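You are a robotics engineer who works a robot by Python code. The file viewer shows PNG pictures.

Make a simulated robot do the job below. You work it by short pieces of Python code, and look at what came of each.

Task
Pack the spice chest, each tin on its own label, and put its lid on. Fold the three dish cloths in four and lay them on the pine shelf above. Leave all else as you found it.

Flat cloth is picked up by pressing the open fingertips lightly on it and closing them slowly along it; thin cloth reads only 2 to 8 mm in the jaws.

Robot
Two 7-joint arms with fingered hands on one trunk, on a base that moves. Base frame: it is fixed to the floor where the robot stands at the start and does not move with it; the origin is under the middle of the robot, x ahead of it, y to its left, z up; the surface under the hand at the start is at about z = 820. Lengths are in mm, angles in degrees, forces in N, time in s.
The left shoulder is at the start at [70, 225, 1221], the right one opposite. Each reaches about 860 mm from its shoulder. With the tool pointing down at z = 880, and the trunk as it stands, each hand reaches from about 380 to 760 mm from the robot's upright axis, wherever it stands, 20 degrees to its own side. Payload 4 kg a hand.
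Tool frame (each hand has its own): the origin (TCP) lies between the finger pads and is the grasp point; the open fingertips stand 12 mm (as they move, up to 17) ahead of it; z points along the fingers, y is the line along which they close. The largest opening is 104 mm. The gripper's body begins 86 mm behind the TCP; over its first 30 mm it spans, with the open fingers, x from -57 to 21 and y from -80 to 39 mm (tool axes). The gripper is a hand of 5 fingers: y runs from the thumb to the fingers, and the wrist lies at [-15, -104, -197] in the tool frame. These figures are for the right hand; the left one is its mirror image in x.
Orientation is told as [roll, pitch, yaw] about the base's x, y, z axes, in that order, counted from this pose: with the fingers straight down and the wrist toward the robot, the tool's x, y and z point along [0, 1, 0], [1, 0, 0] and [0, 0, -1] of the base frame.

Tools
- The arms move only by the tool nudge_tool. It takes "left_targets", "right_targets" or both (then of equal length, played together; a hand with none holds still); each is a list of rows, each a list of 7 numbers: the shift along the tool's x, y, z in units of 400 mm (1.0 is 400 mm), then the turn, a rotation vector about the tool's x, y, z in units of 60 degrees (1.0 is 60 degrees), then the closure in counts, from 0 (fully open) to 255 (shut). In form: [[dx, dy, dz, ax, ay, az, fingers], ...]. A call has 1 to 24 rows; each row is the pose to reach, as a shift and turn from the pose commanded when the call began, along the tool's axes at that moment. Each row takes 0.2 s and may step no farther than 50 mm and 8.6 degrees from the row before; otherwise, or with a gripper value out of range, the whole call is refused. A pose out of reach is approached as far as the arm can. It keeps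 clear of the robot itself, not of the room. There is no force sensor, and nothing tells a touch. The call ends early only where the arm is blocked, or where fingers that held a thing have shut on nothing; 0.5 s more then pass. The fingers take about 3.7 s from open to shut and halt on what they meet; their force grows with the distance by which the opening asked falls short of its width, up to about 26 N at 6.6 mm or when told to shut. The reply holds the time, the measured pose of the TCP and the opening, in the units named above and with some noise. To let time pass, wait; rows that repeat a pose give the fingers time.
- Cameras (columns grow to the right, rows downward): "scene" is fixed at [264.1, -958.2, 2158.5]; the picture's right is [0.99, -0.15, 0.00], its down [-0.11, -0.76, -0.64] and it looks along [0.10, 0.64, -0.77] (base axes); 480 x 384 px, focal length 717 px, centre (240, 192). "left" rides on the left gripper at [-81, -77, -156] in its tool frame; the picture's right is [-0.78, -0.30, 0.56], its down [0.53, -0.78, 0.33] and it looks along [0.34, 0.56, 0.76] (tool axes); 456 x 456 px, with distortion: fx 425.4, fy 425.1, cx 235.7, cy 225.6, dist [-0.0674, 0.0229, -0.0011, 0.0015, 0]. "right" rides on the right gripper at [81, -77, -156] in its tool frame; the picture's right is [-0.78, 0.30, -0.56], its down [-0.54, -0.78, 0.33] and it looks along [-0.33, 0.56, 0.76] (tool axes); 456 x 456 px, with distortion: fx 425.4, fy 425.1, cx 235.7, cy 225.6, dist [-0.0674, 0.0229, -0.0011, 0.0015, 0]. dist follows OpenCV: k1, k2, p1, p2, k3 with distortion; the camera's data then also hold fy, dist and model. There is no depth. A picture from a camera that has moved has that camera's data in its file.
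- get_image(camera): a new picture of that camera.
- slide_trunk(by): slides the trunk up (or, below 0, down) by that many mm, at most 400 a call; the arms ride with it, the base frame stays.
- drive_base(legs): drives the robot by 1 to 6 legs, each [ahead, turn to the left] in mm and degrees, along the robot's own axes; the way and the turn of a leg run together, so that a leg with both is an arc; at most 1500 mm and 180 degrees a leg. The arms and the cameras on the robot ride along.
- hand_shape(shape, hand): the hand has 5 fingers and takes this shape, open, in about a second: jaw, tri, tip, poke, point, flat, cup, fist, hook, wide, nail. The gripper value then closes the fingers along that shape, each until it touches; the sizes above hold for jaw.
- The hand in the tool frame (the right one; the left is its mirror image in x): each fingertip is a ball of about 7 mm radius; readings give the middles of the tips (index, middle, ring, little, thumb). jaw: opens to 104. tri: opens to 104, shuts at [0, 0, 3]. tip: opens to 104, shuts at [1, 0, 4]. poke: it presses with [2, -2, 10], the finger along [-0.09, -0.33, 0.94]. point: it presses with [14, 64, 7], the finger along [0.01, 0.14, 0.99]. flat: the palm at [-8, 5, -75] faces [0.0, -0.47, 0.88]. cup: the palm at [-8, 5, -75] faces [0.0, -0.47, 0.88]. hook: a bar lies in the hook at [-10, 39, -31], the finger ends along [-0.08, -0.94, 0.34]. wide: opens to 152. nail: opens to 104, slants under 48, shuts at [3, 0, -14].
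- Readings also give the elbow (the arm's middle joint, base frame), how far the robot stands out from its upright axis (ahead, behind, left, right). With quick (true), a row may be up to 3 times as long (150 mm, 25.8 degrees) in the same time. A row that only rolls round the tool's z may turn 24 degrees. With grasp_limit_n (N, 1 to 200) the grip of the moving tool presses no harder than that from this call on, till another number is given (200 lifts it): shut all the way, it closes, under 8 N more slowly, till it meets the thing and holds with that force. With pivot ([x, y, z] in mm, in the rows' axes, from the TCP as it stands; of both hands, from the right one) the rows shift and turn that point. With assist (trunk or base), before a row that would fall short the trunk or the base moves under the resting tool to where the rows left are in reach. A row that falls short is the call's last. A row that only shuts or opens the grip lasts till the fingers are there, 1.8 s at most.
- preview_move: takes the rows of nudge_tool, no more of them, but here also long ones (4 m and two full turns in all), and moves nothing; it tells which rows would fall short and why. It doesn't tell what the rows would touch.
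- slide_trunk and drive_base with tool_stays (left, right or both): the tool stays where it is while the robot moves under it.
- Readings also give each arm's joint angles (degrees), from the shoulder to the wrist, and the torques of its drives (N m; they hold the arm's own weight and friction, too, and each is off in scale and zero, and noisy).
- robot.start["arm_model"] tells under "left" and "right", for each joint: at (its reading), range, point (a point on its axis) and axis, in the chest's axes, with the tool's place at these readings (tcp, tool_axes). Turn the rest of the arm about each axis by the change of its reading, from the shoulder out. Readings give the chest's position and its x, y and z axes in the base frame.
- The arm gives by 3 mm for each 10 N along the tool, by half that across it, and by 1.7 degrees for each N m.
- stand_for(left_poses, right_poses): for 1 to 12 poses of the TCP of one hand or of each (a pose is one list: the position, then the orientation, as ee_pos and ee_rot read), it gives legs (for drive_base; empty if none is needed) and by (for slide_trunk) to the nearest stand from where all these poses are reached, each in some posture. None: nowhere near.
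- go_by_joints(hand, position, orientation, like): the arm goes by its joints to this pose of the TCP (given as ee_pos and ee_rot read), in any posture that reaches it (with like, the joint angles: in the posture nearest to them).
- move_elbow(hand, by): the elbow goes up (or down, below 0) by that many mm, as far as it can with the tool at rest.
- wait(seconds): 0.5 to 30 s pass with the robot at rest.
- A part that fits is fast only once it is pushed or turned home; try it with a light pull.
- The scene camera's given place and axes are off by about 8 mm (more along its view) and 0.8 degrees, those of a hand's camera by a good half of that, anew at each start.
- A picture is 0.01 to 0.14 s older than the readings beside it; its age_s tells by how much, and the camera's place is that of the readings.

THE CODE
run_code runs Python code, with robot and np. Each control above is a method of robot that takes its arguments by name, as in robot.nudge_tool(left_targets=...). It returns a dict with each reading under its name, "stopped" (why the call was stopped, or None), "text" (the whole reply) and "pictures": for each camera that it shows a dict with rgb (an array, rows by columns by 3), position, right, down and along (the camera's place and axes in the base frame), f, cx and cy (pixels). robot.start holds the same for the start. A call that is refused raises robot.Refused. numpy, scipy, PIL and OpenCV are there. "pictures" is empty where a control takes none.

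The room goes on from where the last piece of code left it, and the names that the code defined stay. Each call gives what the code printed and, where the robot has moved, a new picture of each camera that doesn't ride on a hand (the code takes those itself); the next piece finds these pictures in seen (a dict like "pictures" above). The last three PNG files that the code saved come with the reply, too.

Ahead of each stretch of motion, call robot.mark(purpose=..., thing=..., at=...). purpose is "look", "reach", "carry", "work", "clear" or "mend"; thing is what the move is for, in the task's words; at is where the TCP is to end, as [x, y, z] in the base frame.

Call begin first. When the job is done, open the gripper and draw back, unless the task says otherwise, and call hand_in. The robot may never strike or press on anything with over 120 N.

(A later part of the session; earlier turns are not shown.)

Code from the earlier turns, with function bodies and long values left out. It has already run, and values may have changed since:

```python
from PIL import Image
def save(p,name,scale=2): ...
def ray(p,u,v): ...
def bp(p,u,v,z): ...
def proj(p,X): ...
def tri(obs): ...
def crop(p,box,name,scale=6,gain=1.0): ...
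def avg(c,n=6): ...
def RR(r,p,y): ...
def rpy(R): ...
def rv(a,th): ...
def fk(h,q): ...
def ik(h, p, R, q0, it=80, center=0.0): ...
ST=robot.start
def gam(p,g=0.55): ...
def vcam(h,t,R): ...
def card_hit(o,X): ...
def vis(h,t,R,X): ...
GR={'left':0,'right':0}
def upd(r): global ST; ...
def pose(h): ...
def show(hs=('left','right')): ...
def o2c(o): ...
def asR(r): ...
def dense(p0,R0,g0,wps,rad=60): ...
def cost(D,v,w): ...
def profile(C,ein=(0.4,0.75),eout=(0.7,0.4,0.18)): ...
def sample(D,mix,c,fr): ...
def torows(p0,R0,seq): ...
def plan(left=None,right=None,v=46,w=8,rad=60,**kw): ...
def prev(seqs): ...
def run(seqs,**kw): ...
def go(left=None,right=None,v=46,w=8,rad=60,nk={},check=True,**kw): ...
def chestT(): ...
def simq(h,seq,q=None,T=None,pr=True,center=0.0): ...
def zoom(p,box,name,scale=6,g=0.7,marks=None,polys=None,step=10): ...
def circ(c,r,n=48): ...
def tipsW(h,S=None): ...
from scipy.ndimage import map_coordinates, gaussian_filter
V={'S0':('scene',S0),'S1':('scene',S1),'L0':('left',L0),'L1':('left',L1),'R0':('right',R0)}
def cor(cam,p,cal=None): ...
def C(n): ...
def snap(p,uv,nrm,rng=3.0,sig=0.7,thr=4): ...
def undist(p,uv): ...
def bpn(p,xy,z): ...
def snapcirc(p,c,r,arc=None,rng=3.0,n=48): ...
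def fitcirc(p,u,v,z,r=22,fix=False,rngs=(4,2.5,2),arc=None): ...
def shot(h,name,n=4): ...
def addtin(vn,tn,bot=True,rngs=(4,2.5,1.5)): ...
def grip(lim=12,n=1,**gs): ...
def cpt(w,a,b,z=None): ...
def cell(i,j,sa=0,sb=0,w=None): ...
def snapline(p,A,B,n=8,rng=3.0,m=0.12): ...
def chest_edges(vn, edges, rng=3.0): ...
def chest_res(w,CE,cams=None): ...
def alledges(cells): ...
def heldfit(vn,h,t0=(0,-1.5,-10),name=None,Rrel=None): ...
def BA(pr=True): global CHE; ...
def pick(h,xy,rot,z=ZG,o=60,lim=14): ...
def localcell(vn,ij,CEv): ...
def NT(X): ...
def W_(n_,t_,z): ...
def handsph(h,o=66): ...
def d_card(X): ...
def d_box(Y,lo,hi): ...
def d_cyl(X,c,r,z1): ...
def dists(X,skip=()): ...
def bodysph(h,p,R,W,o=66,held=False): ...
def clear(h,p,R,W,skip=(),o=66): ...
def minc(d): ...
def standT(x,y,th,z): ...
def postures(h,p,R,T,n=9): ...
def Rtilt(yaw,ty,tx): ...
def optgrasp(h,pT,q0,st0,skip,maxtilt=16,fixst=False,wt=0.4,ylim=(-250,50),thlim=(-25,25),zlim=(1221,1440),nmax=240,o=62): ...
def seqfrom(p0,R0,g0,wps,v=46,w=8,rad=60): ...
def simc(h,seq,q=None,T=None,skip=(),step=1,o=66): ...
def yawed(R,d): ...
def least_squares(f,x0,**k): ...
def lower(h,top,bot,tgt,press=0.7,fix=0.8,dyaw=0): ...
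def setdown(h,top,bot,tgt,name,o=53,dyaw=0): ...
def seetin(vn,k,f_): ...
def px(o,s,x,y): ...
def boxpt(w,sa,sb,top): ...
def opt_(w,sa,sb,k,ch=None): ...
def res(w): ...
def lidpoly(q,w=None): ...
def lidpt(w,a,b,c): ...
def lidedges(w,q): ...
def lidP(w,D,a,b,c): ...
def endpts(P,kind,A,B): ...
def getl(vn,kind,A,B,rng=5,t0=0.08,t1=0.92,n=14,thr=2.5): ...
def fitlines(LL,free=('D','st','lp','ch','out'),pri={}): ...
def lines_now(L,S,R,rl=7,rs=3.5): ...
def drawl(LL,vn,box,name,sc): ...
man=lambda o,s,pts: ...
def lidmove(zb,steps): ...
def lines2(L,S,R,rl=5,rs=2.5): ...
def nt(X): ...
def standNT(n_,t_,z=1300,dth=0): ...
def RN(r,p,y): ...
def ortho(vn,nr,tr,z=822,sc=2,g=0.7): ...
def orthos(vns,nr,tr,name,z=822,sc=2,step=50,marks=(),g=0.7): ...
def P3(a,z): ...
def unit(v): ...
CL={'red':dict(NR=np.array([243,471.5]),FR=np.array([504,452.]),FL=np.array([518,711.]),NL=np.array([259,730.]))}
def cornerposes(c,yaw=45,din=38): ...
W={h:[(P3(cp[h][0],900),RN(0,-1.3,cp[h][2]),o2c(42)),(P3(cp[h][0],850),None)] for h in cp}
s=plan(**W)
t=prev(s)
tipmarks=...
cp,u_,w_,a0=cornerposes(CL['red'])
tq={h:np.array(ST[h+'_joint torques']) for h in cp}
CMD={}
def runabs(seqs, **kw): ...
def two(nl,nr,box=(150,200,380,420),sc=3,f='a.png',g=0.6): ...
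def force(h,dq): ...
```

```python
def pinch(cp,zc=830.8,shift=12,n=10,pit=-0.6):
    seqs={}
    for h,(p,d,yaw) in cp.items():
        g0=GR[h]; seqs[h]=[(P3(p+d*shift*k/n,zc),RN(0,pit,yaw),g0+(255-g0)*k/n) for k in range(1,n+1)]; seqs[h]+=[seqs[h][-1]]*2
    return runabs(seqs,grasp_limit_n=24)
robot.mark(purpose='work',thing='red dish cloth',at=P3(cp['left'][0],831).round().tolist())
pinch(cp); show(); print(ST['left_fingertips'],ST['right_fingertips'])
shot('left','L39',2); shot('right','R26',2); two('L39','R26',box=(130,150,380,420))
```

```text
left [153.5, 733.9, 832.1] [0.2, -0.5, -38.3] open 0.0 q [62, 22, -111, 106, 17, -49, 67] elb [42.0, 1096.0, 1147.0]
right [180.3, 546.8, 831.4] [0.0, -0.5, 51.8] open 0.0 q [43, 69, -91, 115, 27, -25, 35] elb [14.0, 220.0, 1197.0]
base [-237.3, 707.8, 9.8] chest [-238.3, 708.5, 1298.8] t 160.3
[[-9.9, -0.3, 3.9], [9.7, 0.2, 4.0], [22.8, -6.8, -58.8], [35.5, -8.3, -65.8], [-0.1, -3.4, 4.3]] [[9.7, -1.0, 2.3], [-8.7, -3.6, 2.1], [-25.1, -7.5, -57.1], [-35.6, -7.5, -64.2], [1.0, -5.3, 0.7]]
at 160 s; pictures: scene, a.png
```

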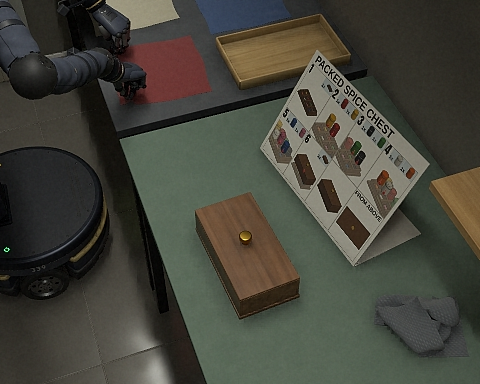

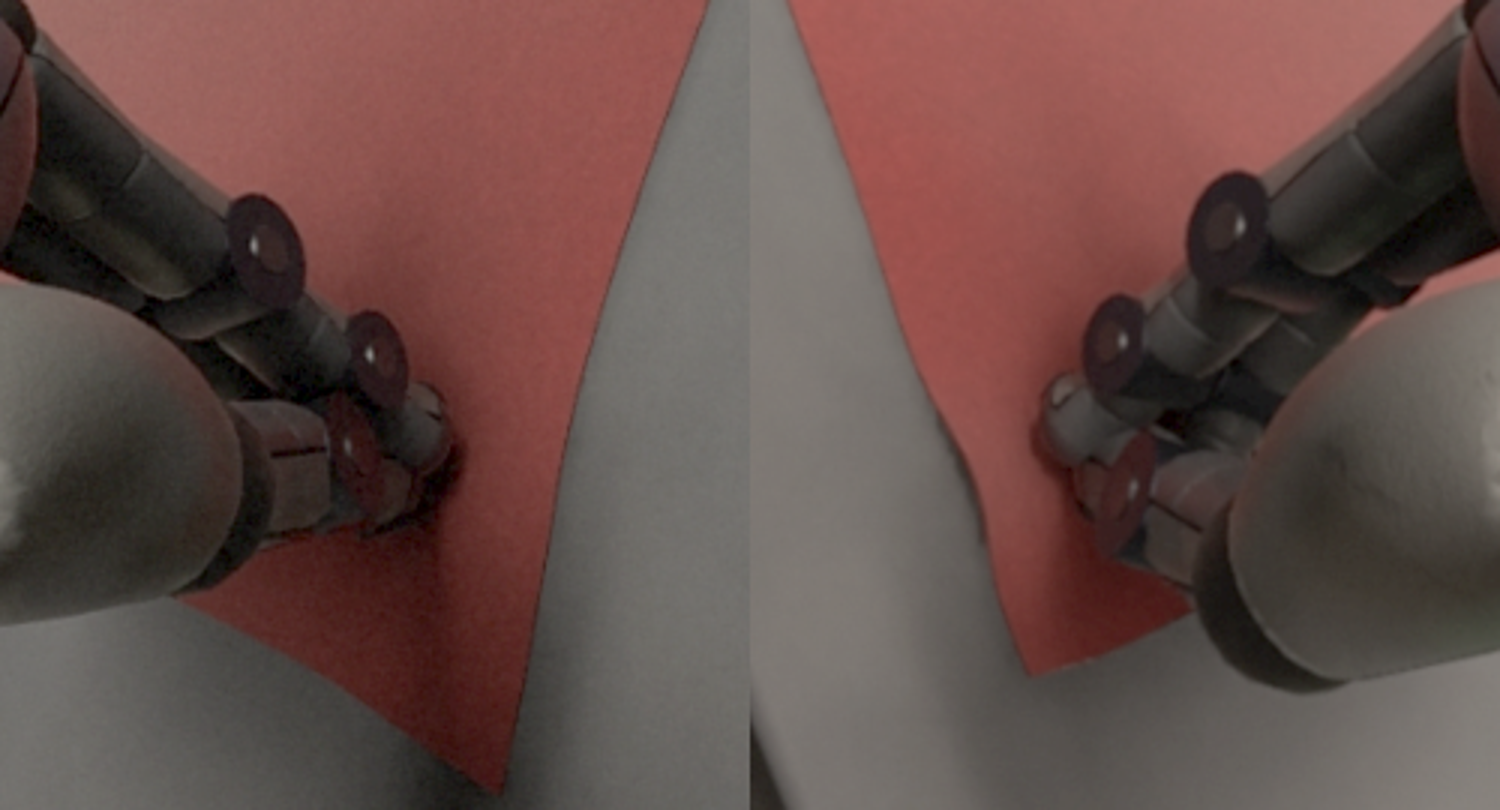

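```python
robot.mark(purpose='mend',thing='red dish cloth',at=P3(cp['left'][0],848).round().tolist())
sq={'left':[(CMD['left'][0]+[0,0,8],CMD['left'][1],255)]+[(P3(cp['left'][0],848),CMD['left'][1],o2c(o)) for o in (8,16,24,32,40,48,52)],
    'right':[(CMD['right'][0]+[0,0,d],CMD['right'][1],255) for d in (4,9,14,18,20,20,20,20)]}
runabs(sq); show(); print(ST['left_fingertips'],ST['right_fingertips'])
shot('left','L40',2); shot('right','R27',2); two('L40','R27',box=(130,150,380,420)); zoom(V['L40'][1],(0,0,456,456),'b.png',2)
```

```text
left [144.9, 742.0, 848.3] [0.3, -0.5, -38.3] open 51.0 q [64, 24, -112, 111, 18, -51, 68] elb [42.0, 1107.0, 1158.0]
right [180.9, 547.4, 851.4] [0.0, -0.6, 51.8] open 0.0 q [45, 71, -91, 118, 31, -26, 33] elb [12.0, 215.0, 1208.0]
base [-237.2, 707.8, 9.8] chest [-237.9, 708.9, 1298.7] t 163.2
[[-9.3, 32.7, 5.1], [8.0, 32.7, 4.1], [24.8, -8.8, -55.1], [37.1, -8.8, -61.8], [-0.6, -34.4, 2.7]] [[9.0, -1.6, 2.9], [-11.8, -0.3, 3.2], [-25.1, -5.4, -62.6], [-36.3, -5.9, -68.1], [-1.4, -4.2, 0.6]]
at 163 s; pictures: scene, a.png, b.png
```

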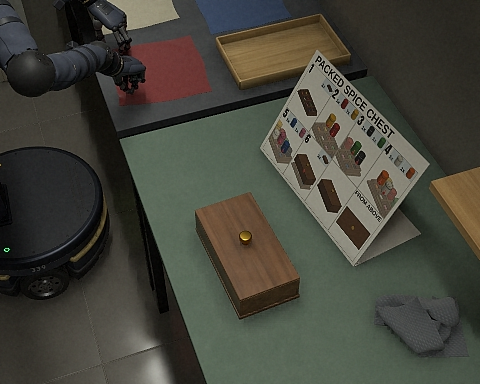

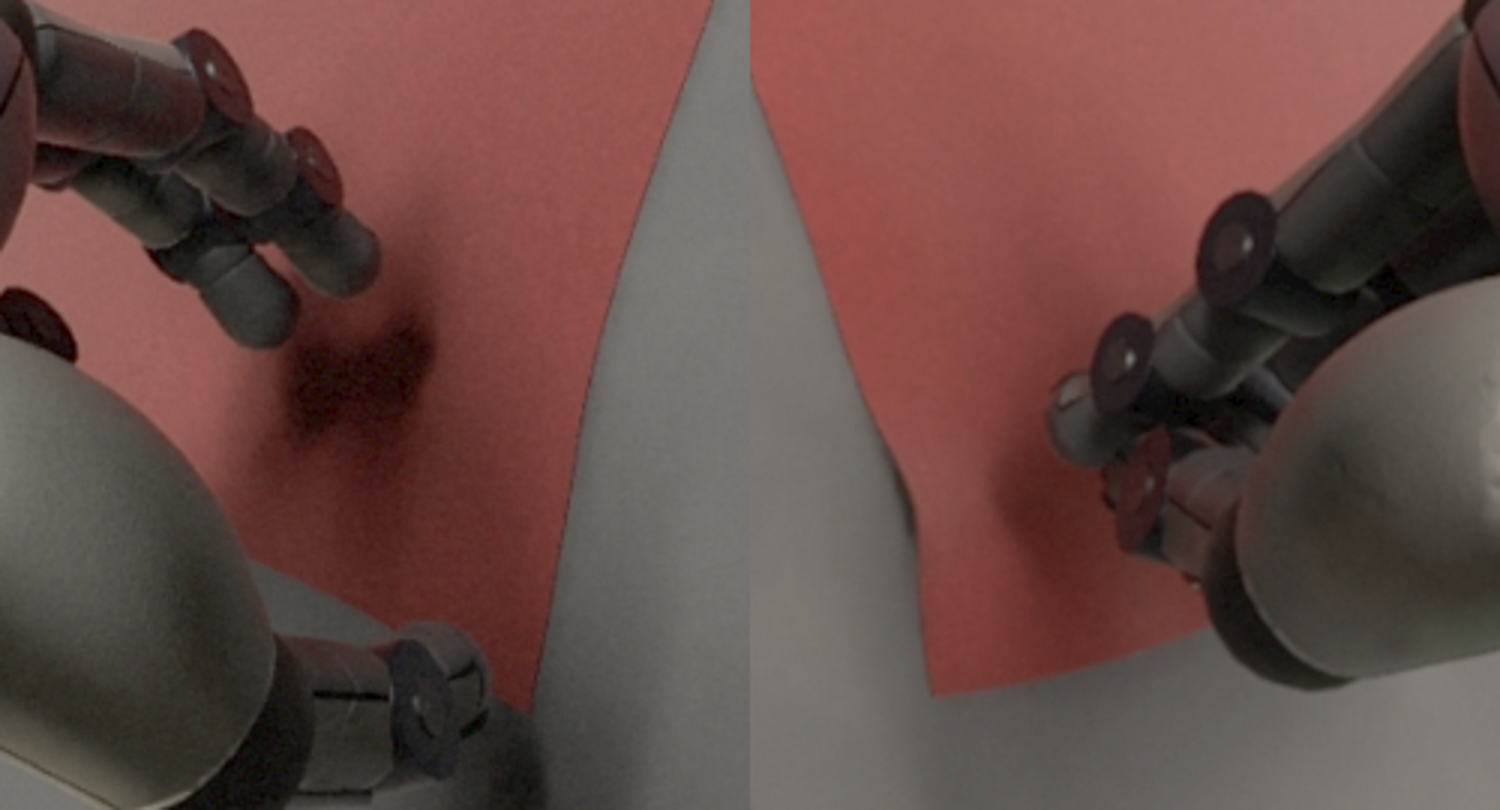

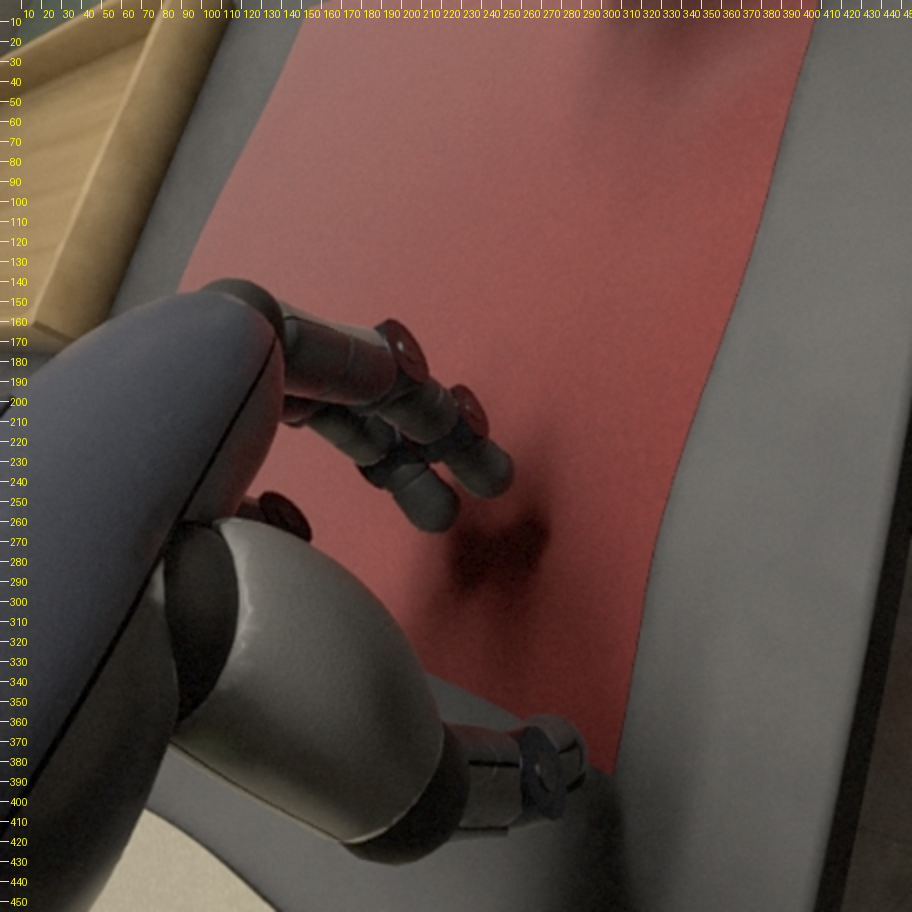

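```python
shot('left','L40',8); shot('right','R27',8)
orthos(['R23','R26','R27'],(225,345),(440,560),'a.png',sc=4,step=20,g=0.6)
zoom(V['R27'][1],(110,230,260,400),'b.png',6,g=0.6,step=20)
def edgeprof(vn,t_rng,n_rng):
    im=ortho(vn,n_rng,t_rng,822,4,1.0).astype(float); red=(im[...,0]-im[...,1])/(im[...,0]+im[...,1]+1); out=[]
    for j in range(im.shape[1]):
        col=gaussian_filter(red[:,j],1.5); i=np.where(col>0.2)[0]
        if len(i): k=i.max(); out.append((t_rng[1]-j/4,n_rng[1]-(k+(col[k]-0.2)/max(col[k]-col[min(k+1,len(col)-1)],1e-6))/4))
    return np.array(out)
import matplotlib; matplotlib.use('Agg'); import matplotlib.pyplot as plt
plt.figure(figsize=(12,4))
for vn,tr in [('R23',(472,660)),('L36',(530,728)),('R27',(474,640))]:
    e=edgeprof(vn,tr,(236,275)); plt.plot(e[:,0],e[:,1],label=vn)
plt.legend(); plt.grid(); plt.savefig('c.png',dpi=100)
```

```text
Traceback (most recent call last):
  File "code81", line 11, in <module>
    import matplotlib; matplotlib.use('Agg'); import matplotlib.pyplot as plt
    ^^^^^^^^^^^^^^^^^
ModuleNotFoundError: No module named 'matplotlib'
at 163 s; pictures: a.png, b.png
```

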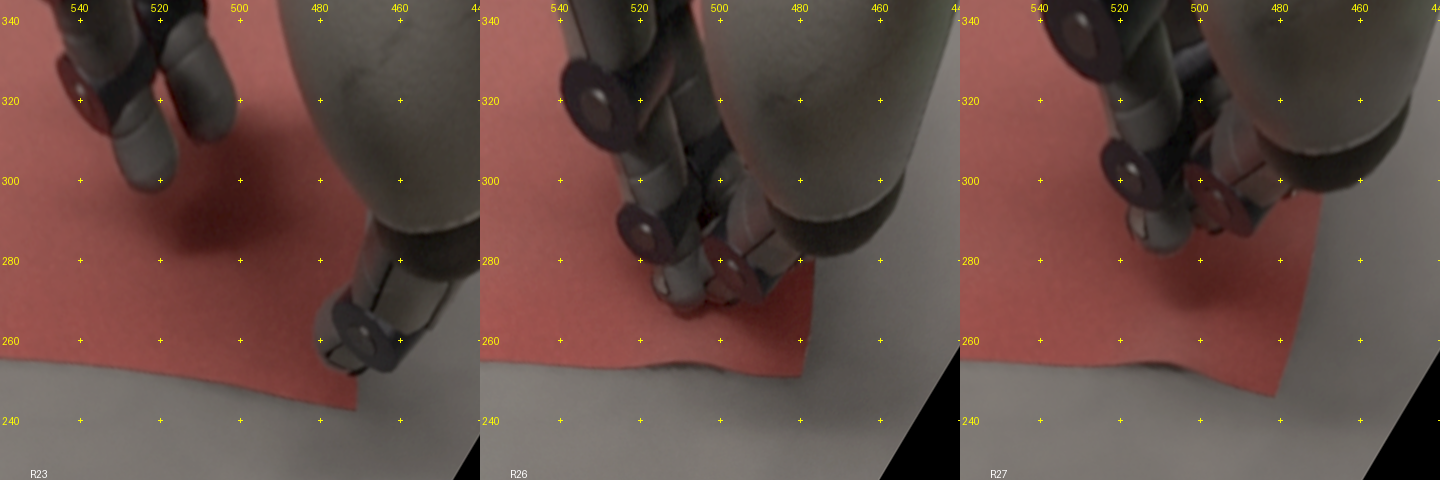

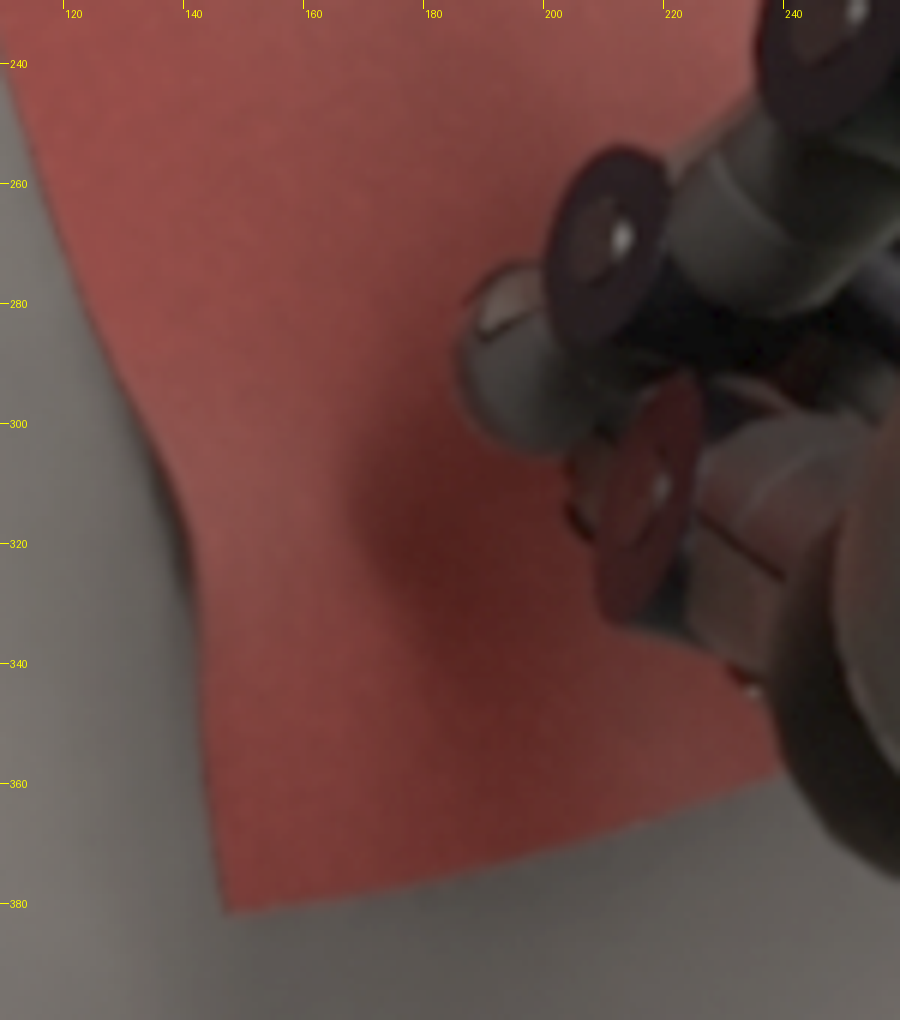

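```python
robot.mark(purpose='mend',thing='red dish cloth',at=P3(cp['left'][0],832).round().tolist())
cp2,_,_,_=cornerposes(CL['red'],din=54)
h='left'; p,d,yaw=cp2[h]; p=p+d*2; R_=RN(0,-1.4,yaw)
tq[h]=np.array(ST[h+'_joint torques'])
runabs({h:[(P3(p-d*6,846),R_,o2c(58)),(P3(p,843),R_,o2c(65)),(P3(p,840),R_,o2c(70)),(P3(p,836),R_,o2c(70)),(P3(p,831),R_,o2c(70)),(P3(p,828.5),R_,o2c(70))]})
show([h]); print(ST['left_fingertips'],force(h,np.array(ST[h+'_joint torques'])-tq[h]).round(1)); shot('left','L41',2)
runabs({h:[(P3(p+d*0.45*(70-o),828.5),R_,o2c(o)) for o in np.arange(66,33,-4)]})
show([h]); print(ST['left_fingertips'],force(h,np.array(ST[h+'_joint torques'])-tq[h]).round(1)); shot('left','L42',2)
def strip(vns,box,f='a.png',sc=3,g=0.6):
    im=np.hstack([gam(V[v][1],g)['rgb'][box[1]:box[3],box[0]:box[2]] for v in vns]); Image.fromarray(im).resize((im.shape[1]*sc,im.shape[0]*sc),Image.BICUBIC).save(f)
strip(['L41','L42'],(150,170,380,456))
```

```text
left [159.2, 730.0, 831.7] [0.2, -1.0, -38.4] open 68.3 q [62, 22, -111, 105, 17, -48, 67] elb [44.0, 1093.0, 1147.0]
base [-237.2, 707.8, 9.8] chest [-238.4, 708.8, 1298.8] t 165.0
[[-9.9, 41.7, 3.6], [7.8, 40.4, 4.5], [24.8, -8.8, -55.1], [37.1, -8.8, -61.8], [0.3, -44.2, 1.5]] [-0.8  1.3  7.5]
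left [172.8, 718.8, 832.0] [0.2, -1.6, -38.4] open 33.9 q [63, 19, -111, 102, 18, -47, 67] elb [52.0, 1081.0, 1149.0]
base [-237.2, 707.8, 9.8] chest [-238.2, 708.7, 1299.5] t 167.3
[[-9.3, 25.5, 3.4], [9.1, 23.8, 3.6], [24.8, -8.8, -55.1], [37.1, -8.0, -61.7], [0.5, -21.9, 1.4]] [ 0.1 -0.3  7. ]
at 167 s; pictures: scene, a.png
```

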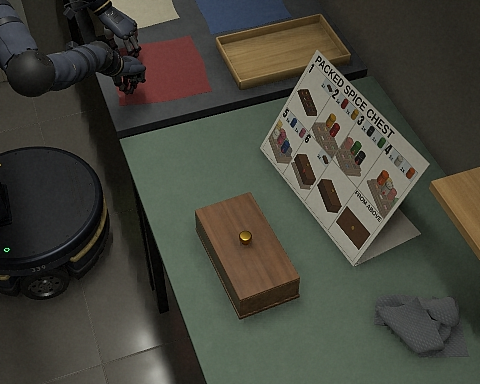

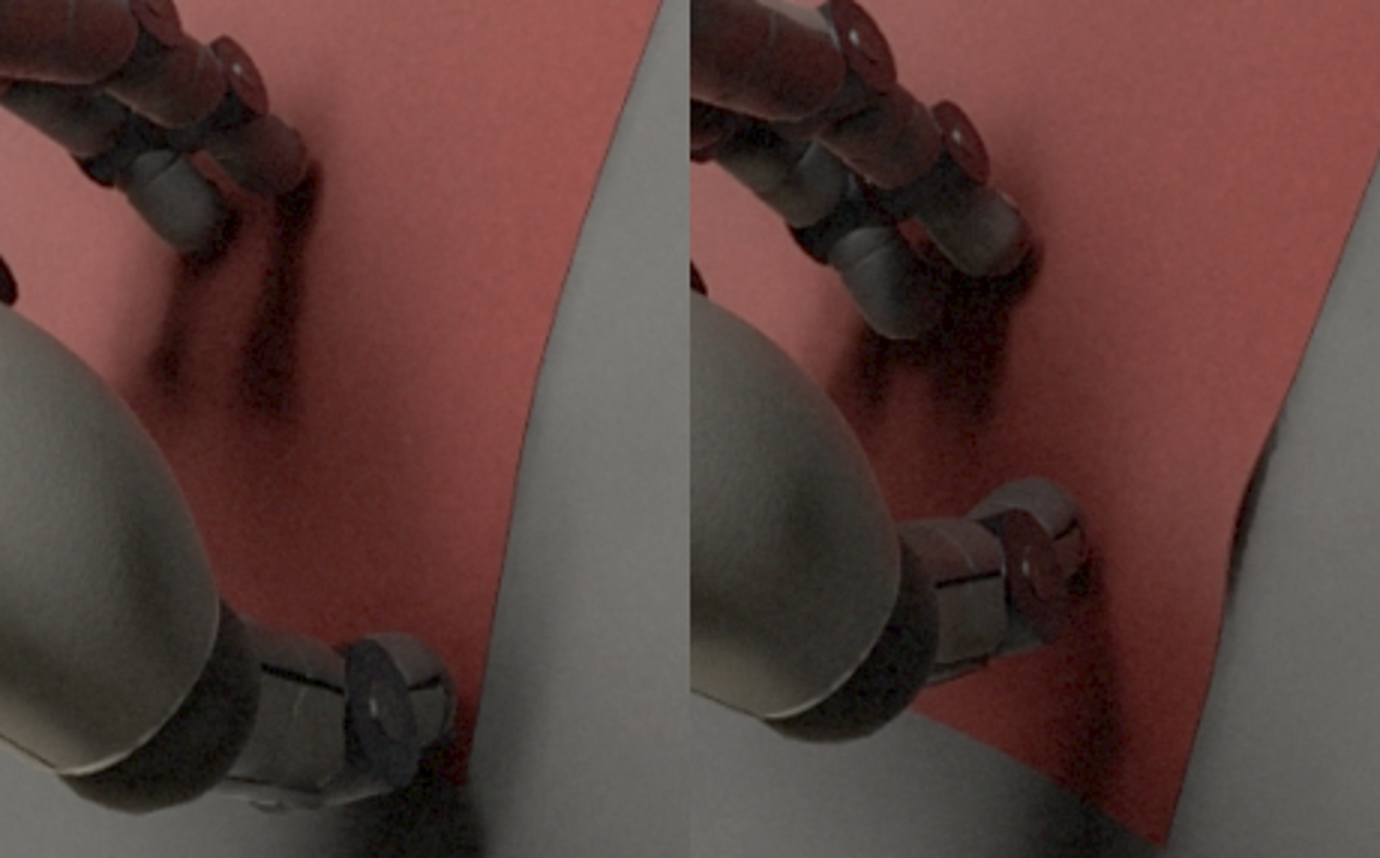

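```python
R_=RN(0,-4.5,yaw)
runabs({h:[(P3(p+d*0.45*36,828.5),R_,o2c(34))]+[(P3(p+d*0.45*(70-o),828.5),R_,o2c(o)) for o in np.arange(30,13,-4)]})
show([h]); print(ST['left_fingertips'],force(h,np.array(ST[h+'_joint torques'])-tq[h]).round(1)); shot('left','L43',4)
strip(['L42','L43'],(150,170,380,456)); orthos(['L40','L42','L43'],(240,360),(640,750),'b.png',sc=4,step=20,g=0.55,marks=NT(tipmarks('left'))[:,:2])
```

```text
left [180.2, 713.1, 831.8] [0.2, -4.6, -38.4] open 13.4 q [61, 20, -110, 101, 14, -46, 68] elb [46.0, 1082.0, 1140.0]
base [-237.2, 707.8, 9.8] chest [-238.1, 708.5, 1299.5] t 169.0
[[-9.3, 15.3, 4.5], [9.3, 13.8, 4.0], [24.9, -7.3, -55.8], [37.1, -8.0, -61.7], [0.1, -10.6, 1.9]] [-0.   0.1  6.3]
at 169 s; pictures: scene, a.png, b.png
```

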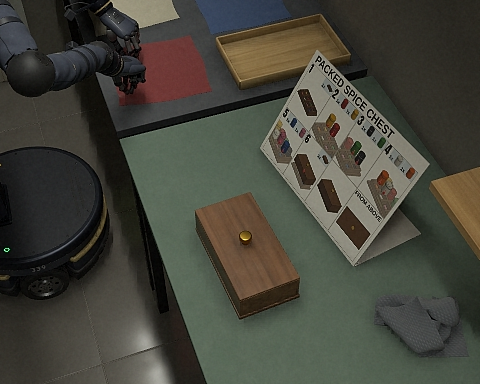

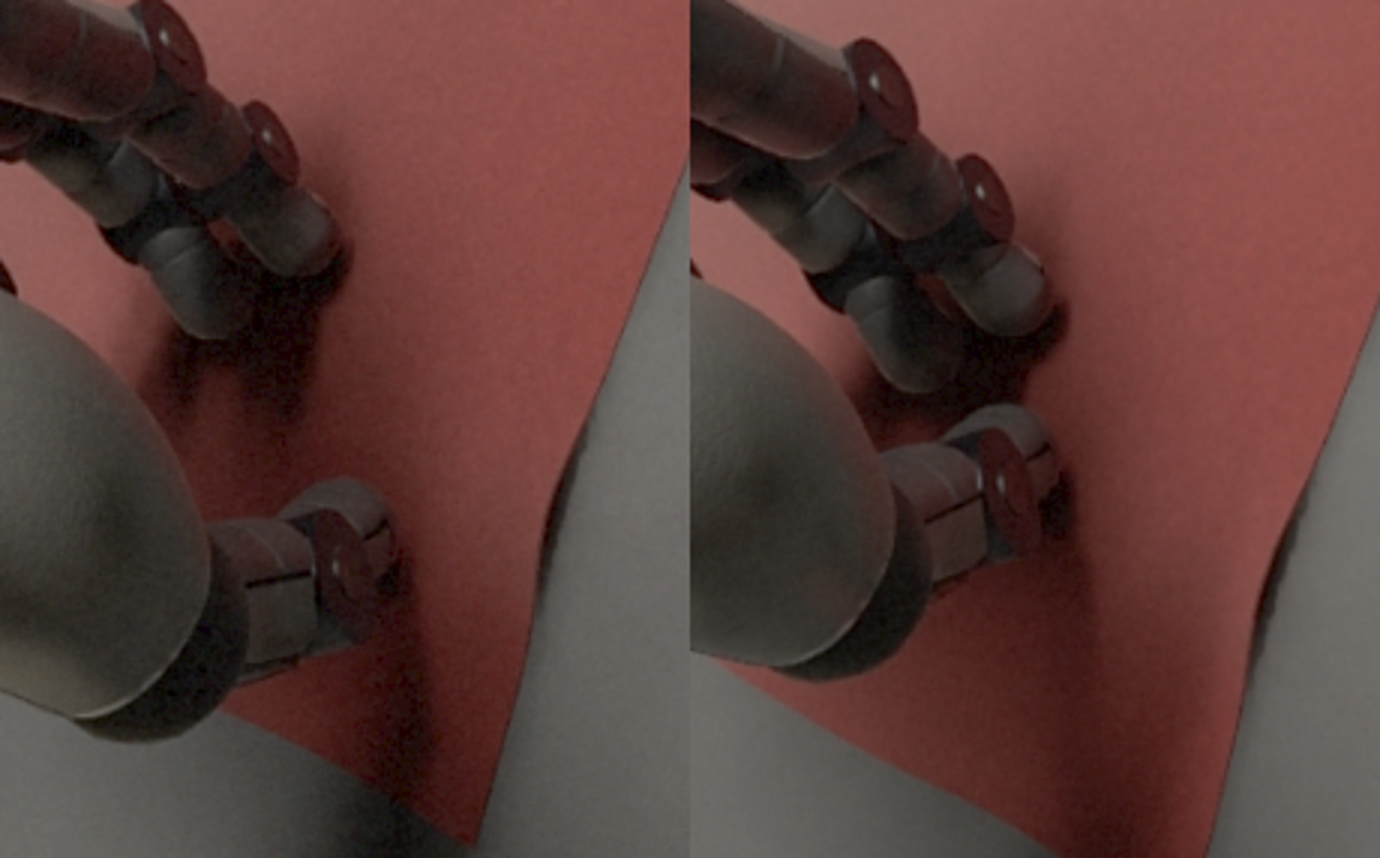

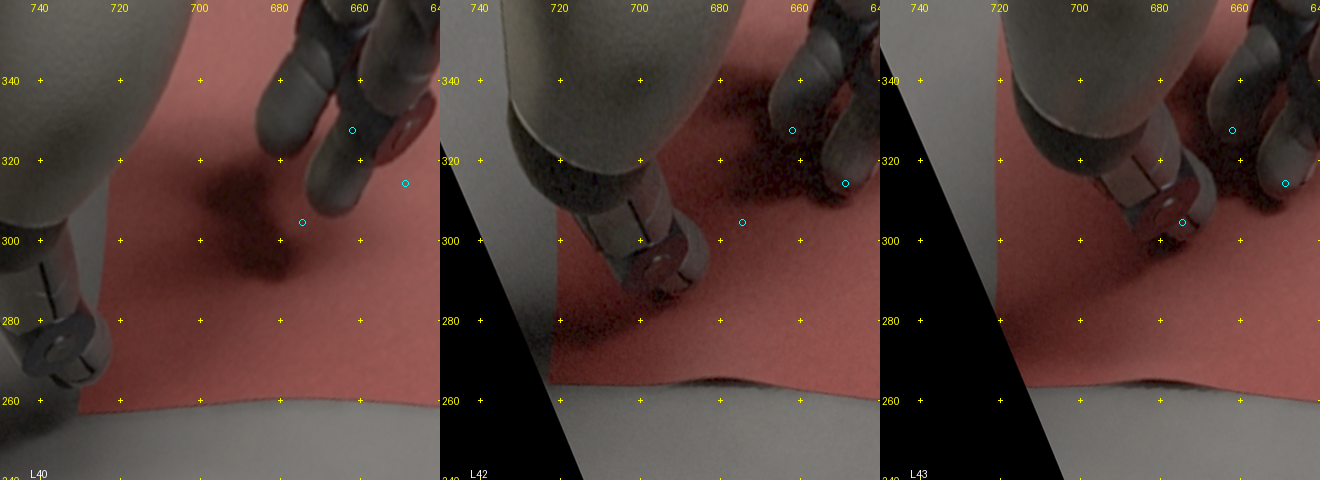

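```python
c=CL['red']; cpx,u_,w_,a0=cornerposes(c); mR=(c['NR']+c['FR'])/2; mL=(c['NL']+c['FL'])/2; print(mR,mL,a0)
mid={'left':(mL-w_*26,a0-8),'right':(mR+w_*22,a0+8)}
robot.mark(purpose='mend',thing='red dish cloth',at=P3(mid['left'][0],850).round().tolist())
CMD.clear()
go(left=[(pose('left')[0]+[0,0,25],None,None,10),(P3(mid['left'][0],855),RN(0,-0.6,mid['left'][1]),o2c(60))],right=[(P3(mid['right'][0],855),RN(0,-0.6,mid['right'][1]),o2c(50))],v=30)
upd(robot.hand_shape(shape='tip',hand='left')); upd(robot.hand_shape(shape='tip',hand='right')); GR.update(left=0,right=0)
show(); print(ST['left_fingertips'],ST['right_fingertips'])
shot('left','L44'); shot('right','R28'); S16=avg('scene',6); V['S16']=('scene',S16)
two('L44','R28',box=(11,0,456,456),sc=2)
```

```text
[373.25 461.35] [387.25 720.25] -4.068488462878751
left [246.2, 756.4, 851.9] [0.0, -0.6, -1.4] open 103.6 q [59, 16, -100, 95, 19, -70, 86] elb [51.0, 1060.0, 1131.0]
right [276.9, 545.2, 854.5] [0.3, -0.3, 14.8] open 98.8 q [41, 60, -77, 111, 19, -50, 68] elb [38.0, 250.0, 1163.0]
base [-237.2, 707.8, 9.8] chest [-237.9, 708.9, 1299.7] t 173.7
[[0.4, 58.4, 2.5], [8.8, -3.2, -46.0], [24.9, -7.3, -55.8], [37.1, -8.0, -61.7], [0.2, -60.1, 1.8]] [[0.9, 59.3, 1.8], [-9.5, -3.4, -45.8], [-24.6, -6.8, -54.8], [-37.1, -7.9, -62.5], [-0.6, -59.2, 1.7]]
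at 174 s; pictures: scene, a.png
```

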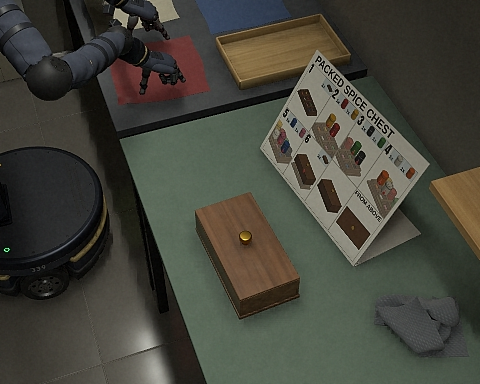

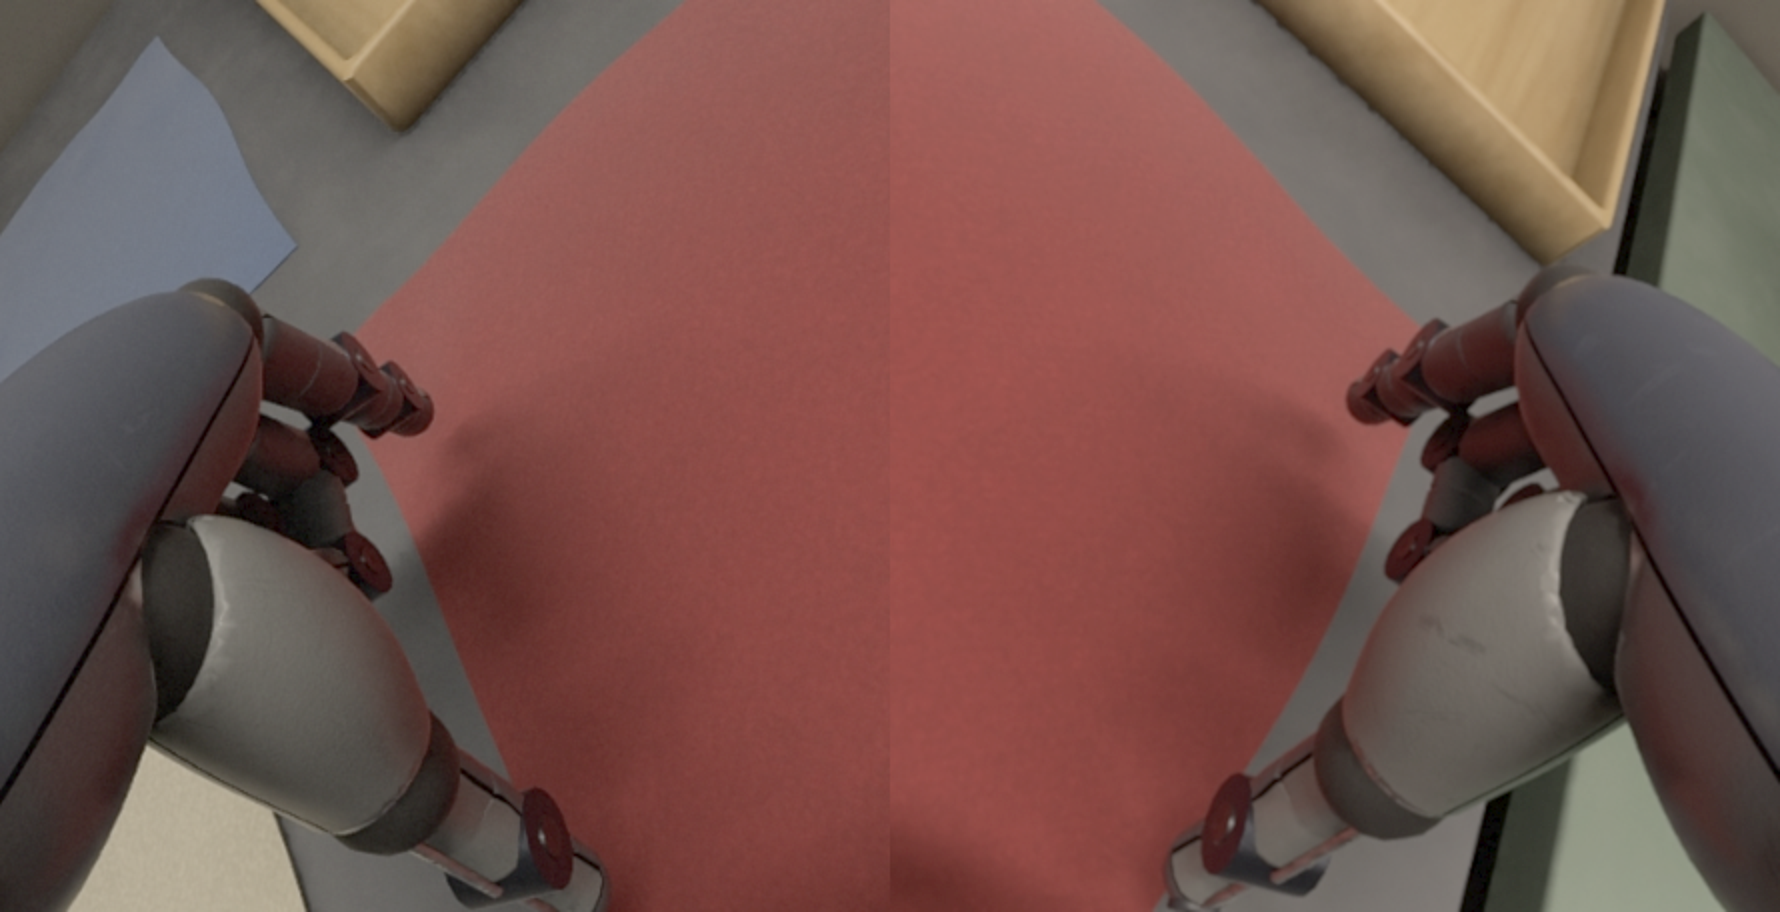

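```python
robot.mark(purpose='work',thing='red dish cloth',at=P3(mid['left'][0],832).round().tolist())
tq={h:np.array(ST[h+'_joint torques']) for h in mid}
def lev(o): return -min(2.0,np.degrees(0.9/(o+14)))
def pressrows(mid,o,zs): return {h:[(P3(p,z),RN(0,lev(o),yaw),o2c(o)) for z in zs] for h,(p,yaw) in mid.items()}
def closerows(mid,os_,z): return {h:[(P3(p,z),RN(0,lev(o),yaw),o2c(o)) for o in os_] for h,(p,yaw) in mid.items()}
def report():
    for h in tq: print(h,ST[h+'_ee_pos'],ST[h+'_opening'],ST[h+'_fingertips'][0],ST[h+'_fingertips'][4],force(h,np.array(ST[h+'_joint torques'])-tq[h]).round(1))
runabs(pressrows(mid,98,(846,838,833,830,828.5))); report()
runabs(closerows(mid,np.arange(94,49,-4),829)); report()
shot('left','L45',2); shot('right','R29',2); two('L45','R29',box=(100,100,456,456),sc=2)
S17=avg('scene',4); zoom(S17,(90,10,230,120),'b.png',7)
```

```text
left [248.7, 754.2, 829.8] 95.2 [0.5, 52.0, 3.9] [0.7, -57.5, 1.8] [-0.5  1.2  4.6]
right [277.9, 545.7, 830.9] 96.9 [-0.6, 55.7, 3.1] [-0.4, -57.0, 1.8] [1.5 0.3 3.8]
STOPPED: stopped in row 5 (right hand): the held thing left the tool; the commanded pose is now the measured one
left [246.5, 752.6, 831.6] 23.0 [-1.8, 8.8, 0.7] [-0.6, -10.5, -0.1] [ 1.9 -0.8 -0.5]
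right [279.2, 545.8, 830.9] 82.9 [0.1, 47.3, 3.8] [0.3, -63.4, -1.1] [ 3.5  2.1 -2.6]
at 179 s; pictures: scene, a.png, b.png
```

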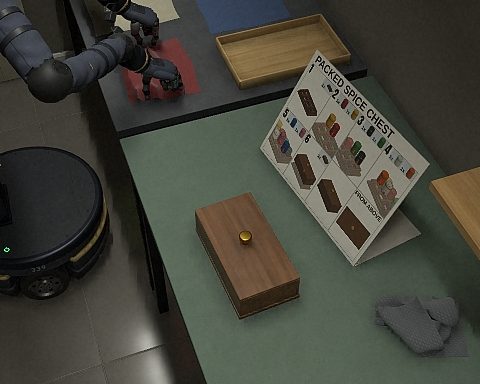

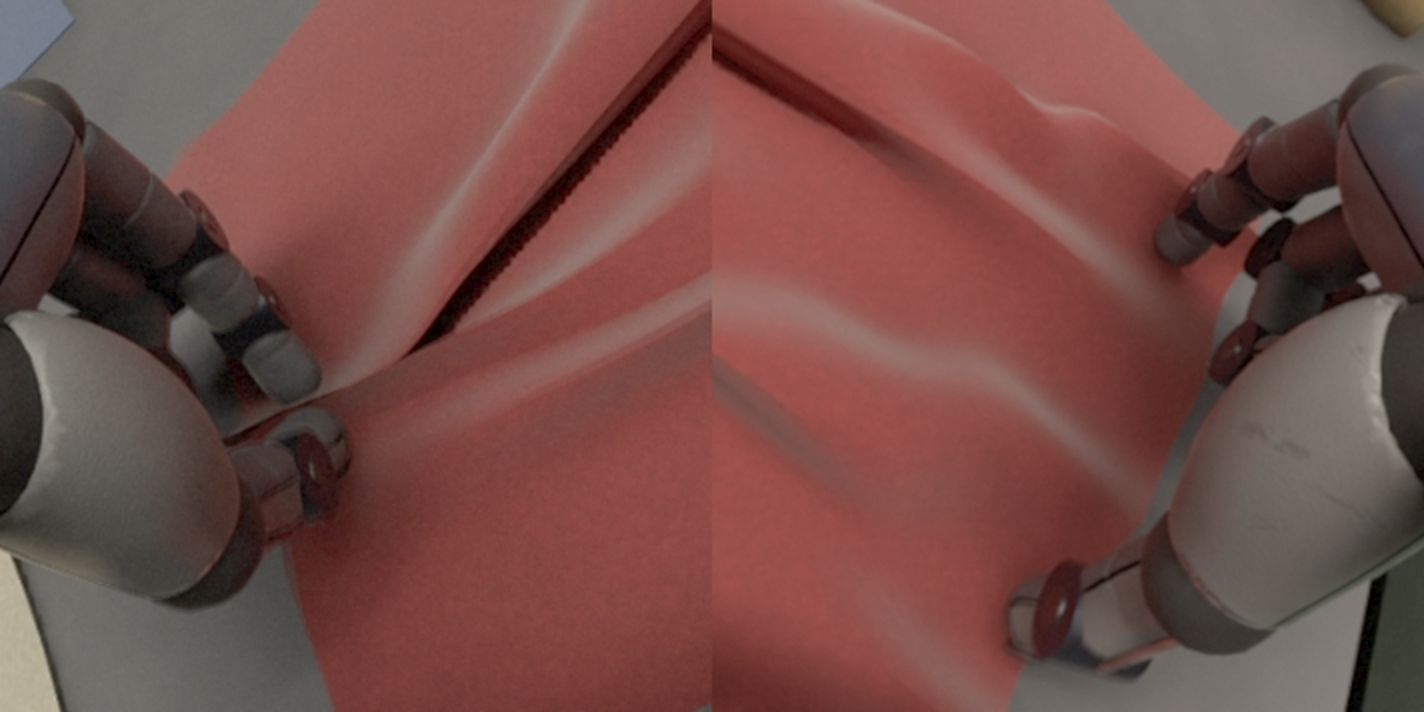

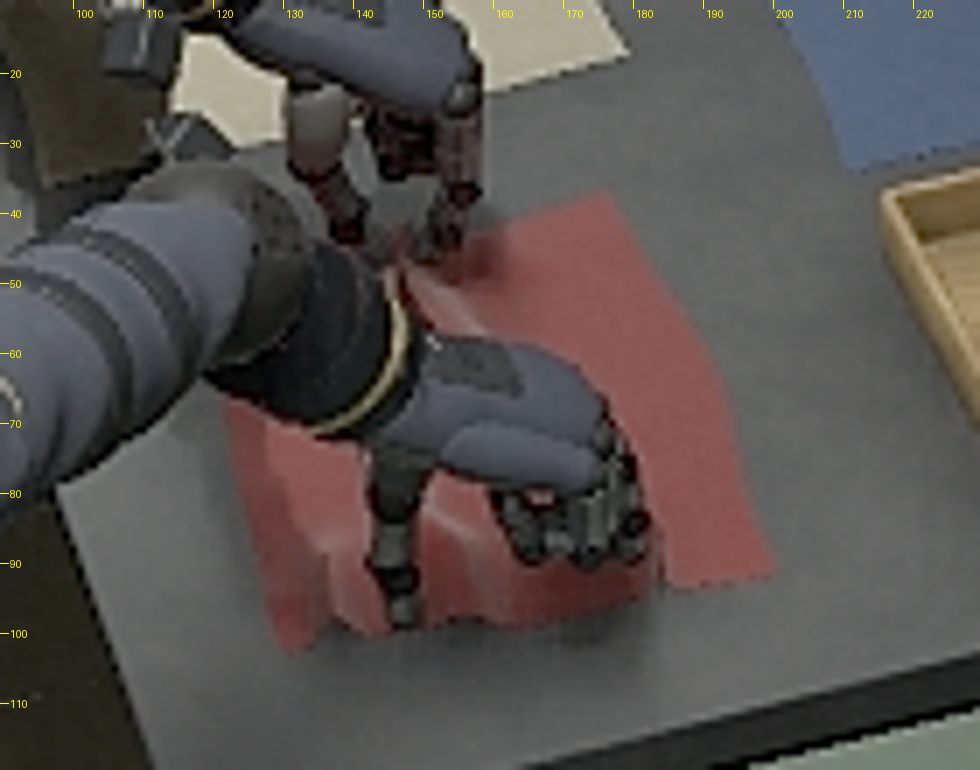

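```python
print(ST['text'])
shot('left','L46',3); shot('right','R30',3); two('L46','R30',box=(11,0,456,456),sc=2)
S18=avg('scene',4); V['S18']=('scene',S18); zoom(S18,(90,10,230,120),'b.png',7)
print(robot.preview_move(left_targets=[[0,0,0,0,0,0,60]],right_targets=[[0,0,0,0,0,0,60]])['text'])
```

```text
time_s: 178.5
left_ee_pos: [246.5, 752.6, 831.6]
left_ee_rot: [-0.1, 0.1, -1.0]
left_opening: 23.0
left_shape: tip
left_fingertips: [[-1.8, 8.8, 0.7], [8.3, -4.2, -53.5], [23.8, -6.7, -62.2], [36.1, -7.3, -67.5], [-0.6, -10.5, -0.1]]
left_joint angles: [57.0, 14.5, -99.6, 91.7, 17.9, -68.2, 86.3]
left_joint torques: [13.22, -1.1, 5.67, 3.7, -0.79, 0.0, 0.1]
left_elbow: [47.0, 1052.0, 1120.0]
right_ee_pos: [279.2, 545.8, 830.9]
right_ee_rot: [0.1, -0.7, 14.4]
right_opening: 82.9
right_shape: tip
right_fingertips: [[0.1, 47.3, 3.8], [-8.0, -2.6, -47.2], [-24.6, -6.8, -54.8], [-35.2, -8.5, -62.1], [0.3, -63.4, -1.1]]
right_joint angles: [38.1, 57.5, -77.0, 107.3, 15.6, -48.7, 69.6]
right_joint torques: [9.76, 7.59, 6.64, 1.99, -0.64, 0.17, 0.11]
right_elbow: [37.0, 257.0, 1150.0]
left joints allow a turn about the tool's z of: [60.0, -90.0]
right joints allow a turn about the tool's z of: [130.0, -40.0]
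trunk travel left (down, up): [-795.0, 145.0]
robot x, y, heading: [-237.1, 707.8, 9.8]
stands out: [540.0, 270.0, 350.0, 570.0]
chest position: [-237.3, 708.5, 1299.5]
chest axes: [[0.985, 0.1726, -0.0005], [-0.1726, 0.985, 0.0005], [0.0006, -0.0004, 1.0]]
stopped in row 5 (right hand): the held thing left the tool; the commanded pose is now the measured one
every row is in reach
left fingertips at the last pose, as now bent (base frame): [[254.0, 752.0, 829.0], [243.0, 761.0, 887.0], [240.0, 778.0, 895.0], [241.0, 789.0, 900.0], [233.0, 753.0, 829.0]]
right fingertips at the last pose, as now bent (base frame): [[324.0, 557.0, 828.0], [277.0, 537.0, 878.0], [278.0, 519.0, 886.0], [279.0, 508.0, 893.0], [233.0, 534.0, 828.0]]
at 179 s; pictures: scene, a.png, b.png
```

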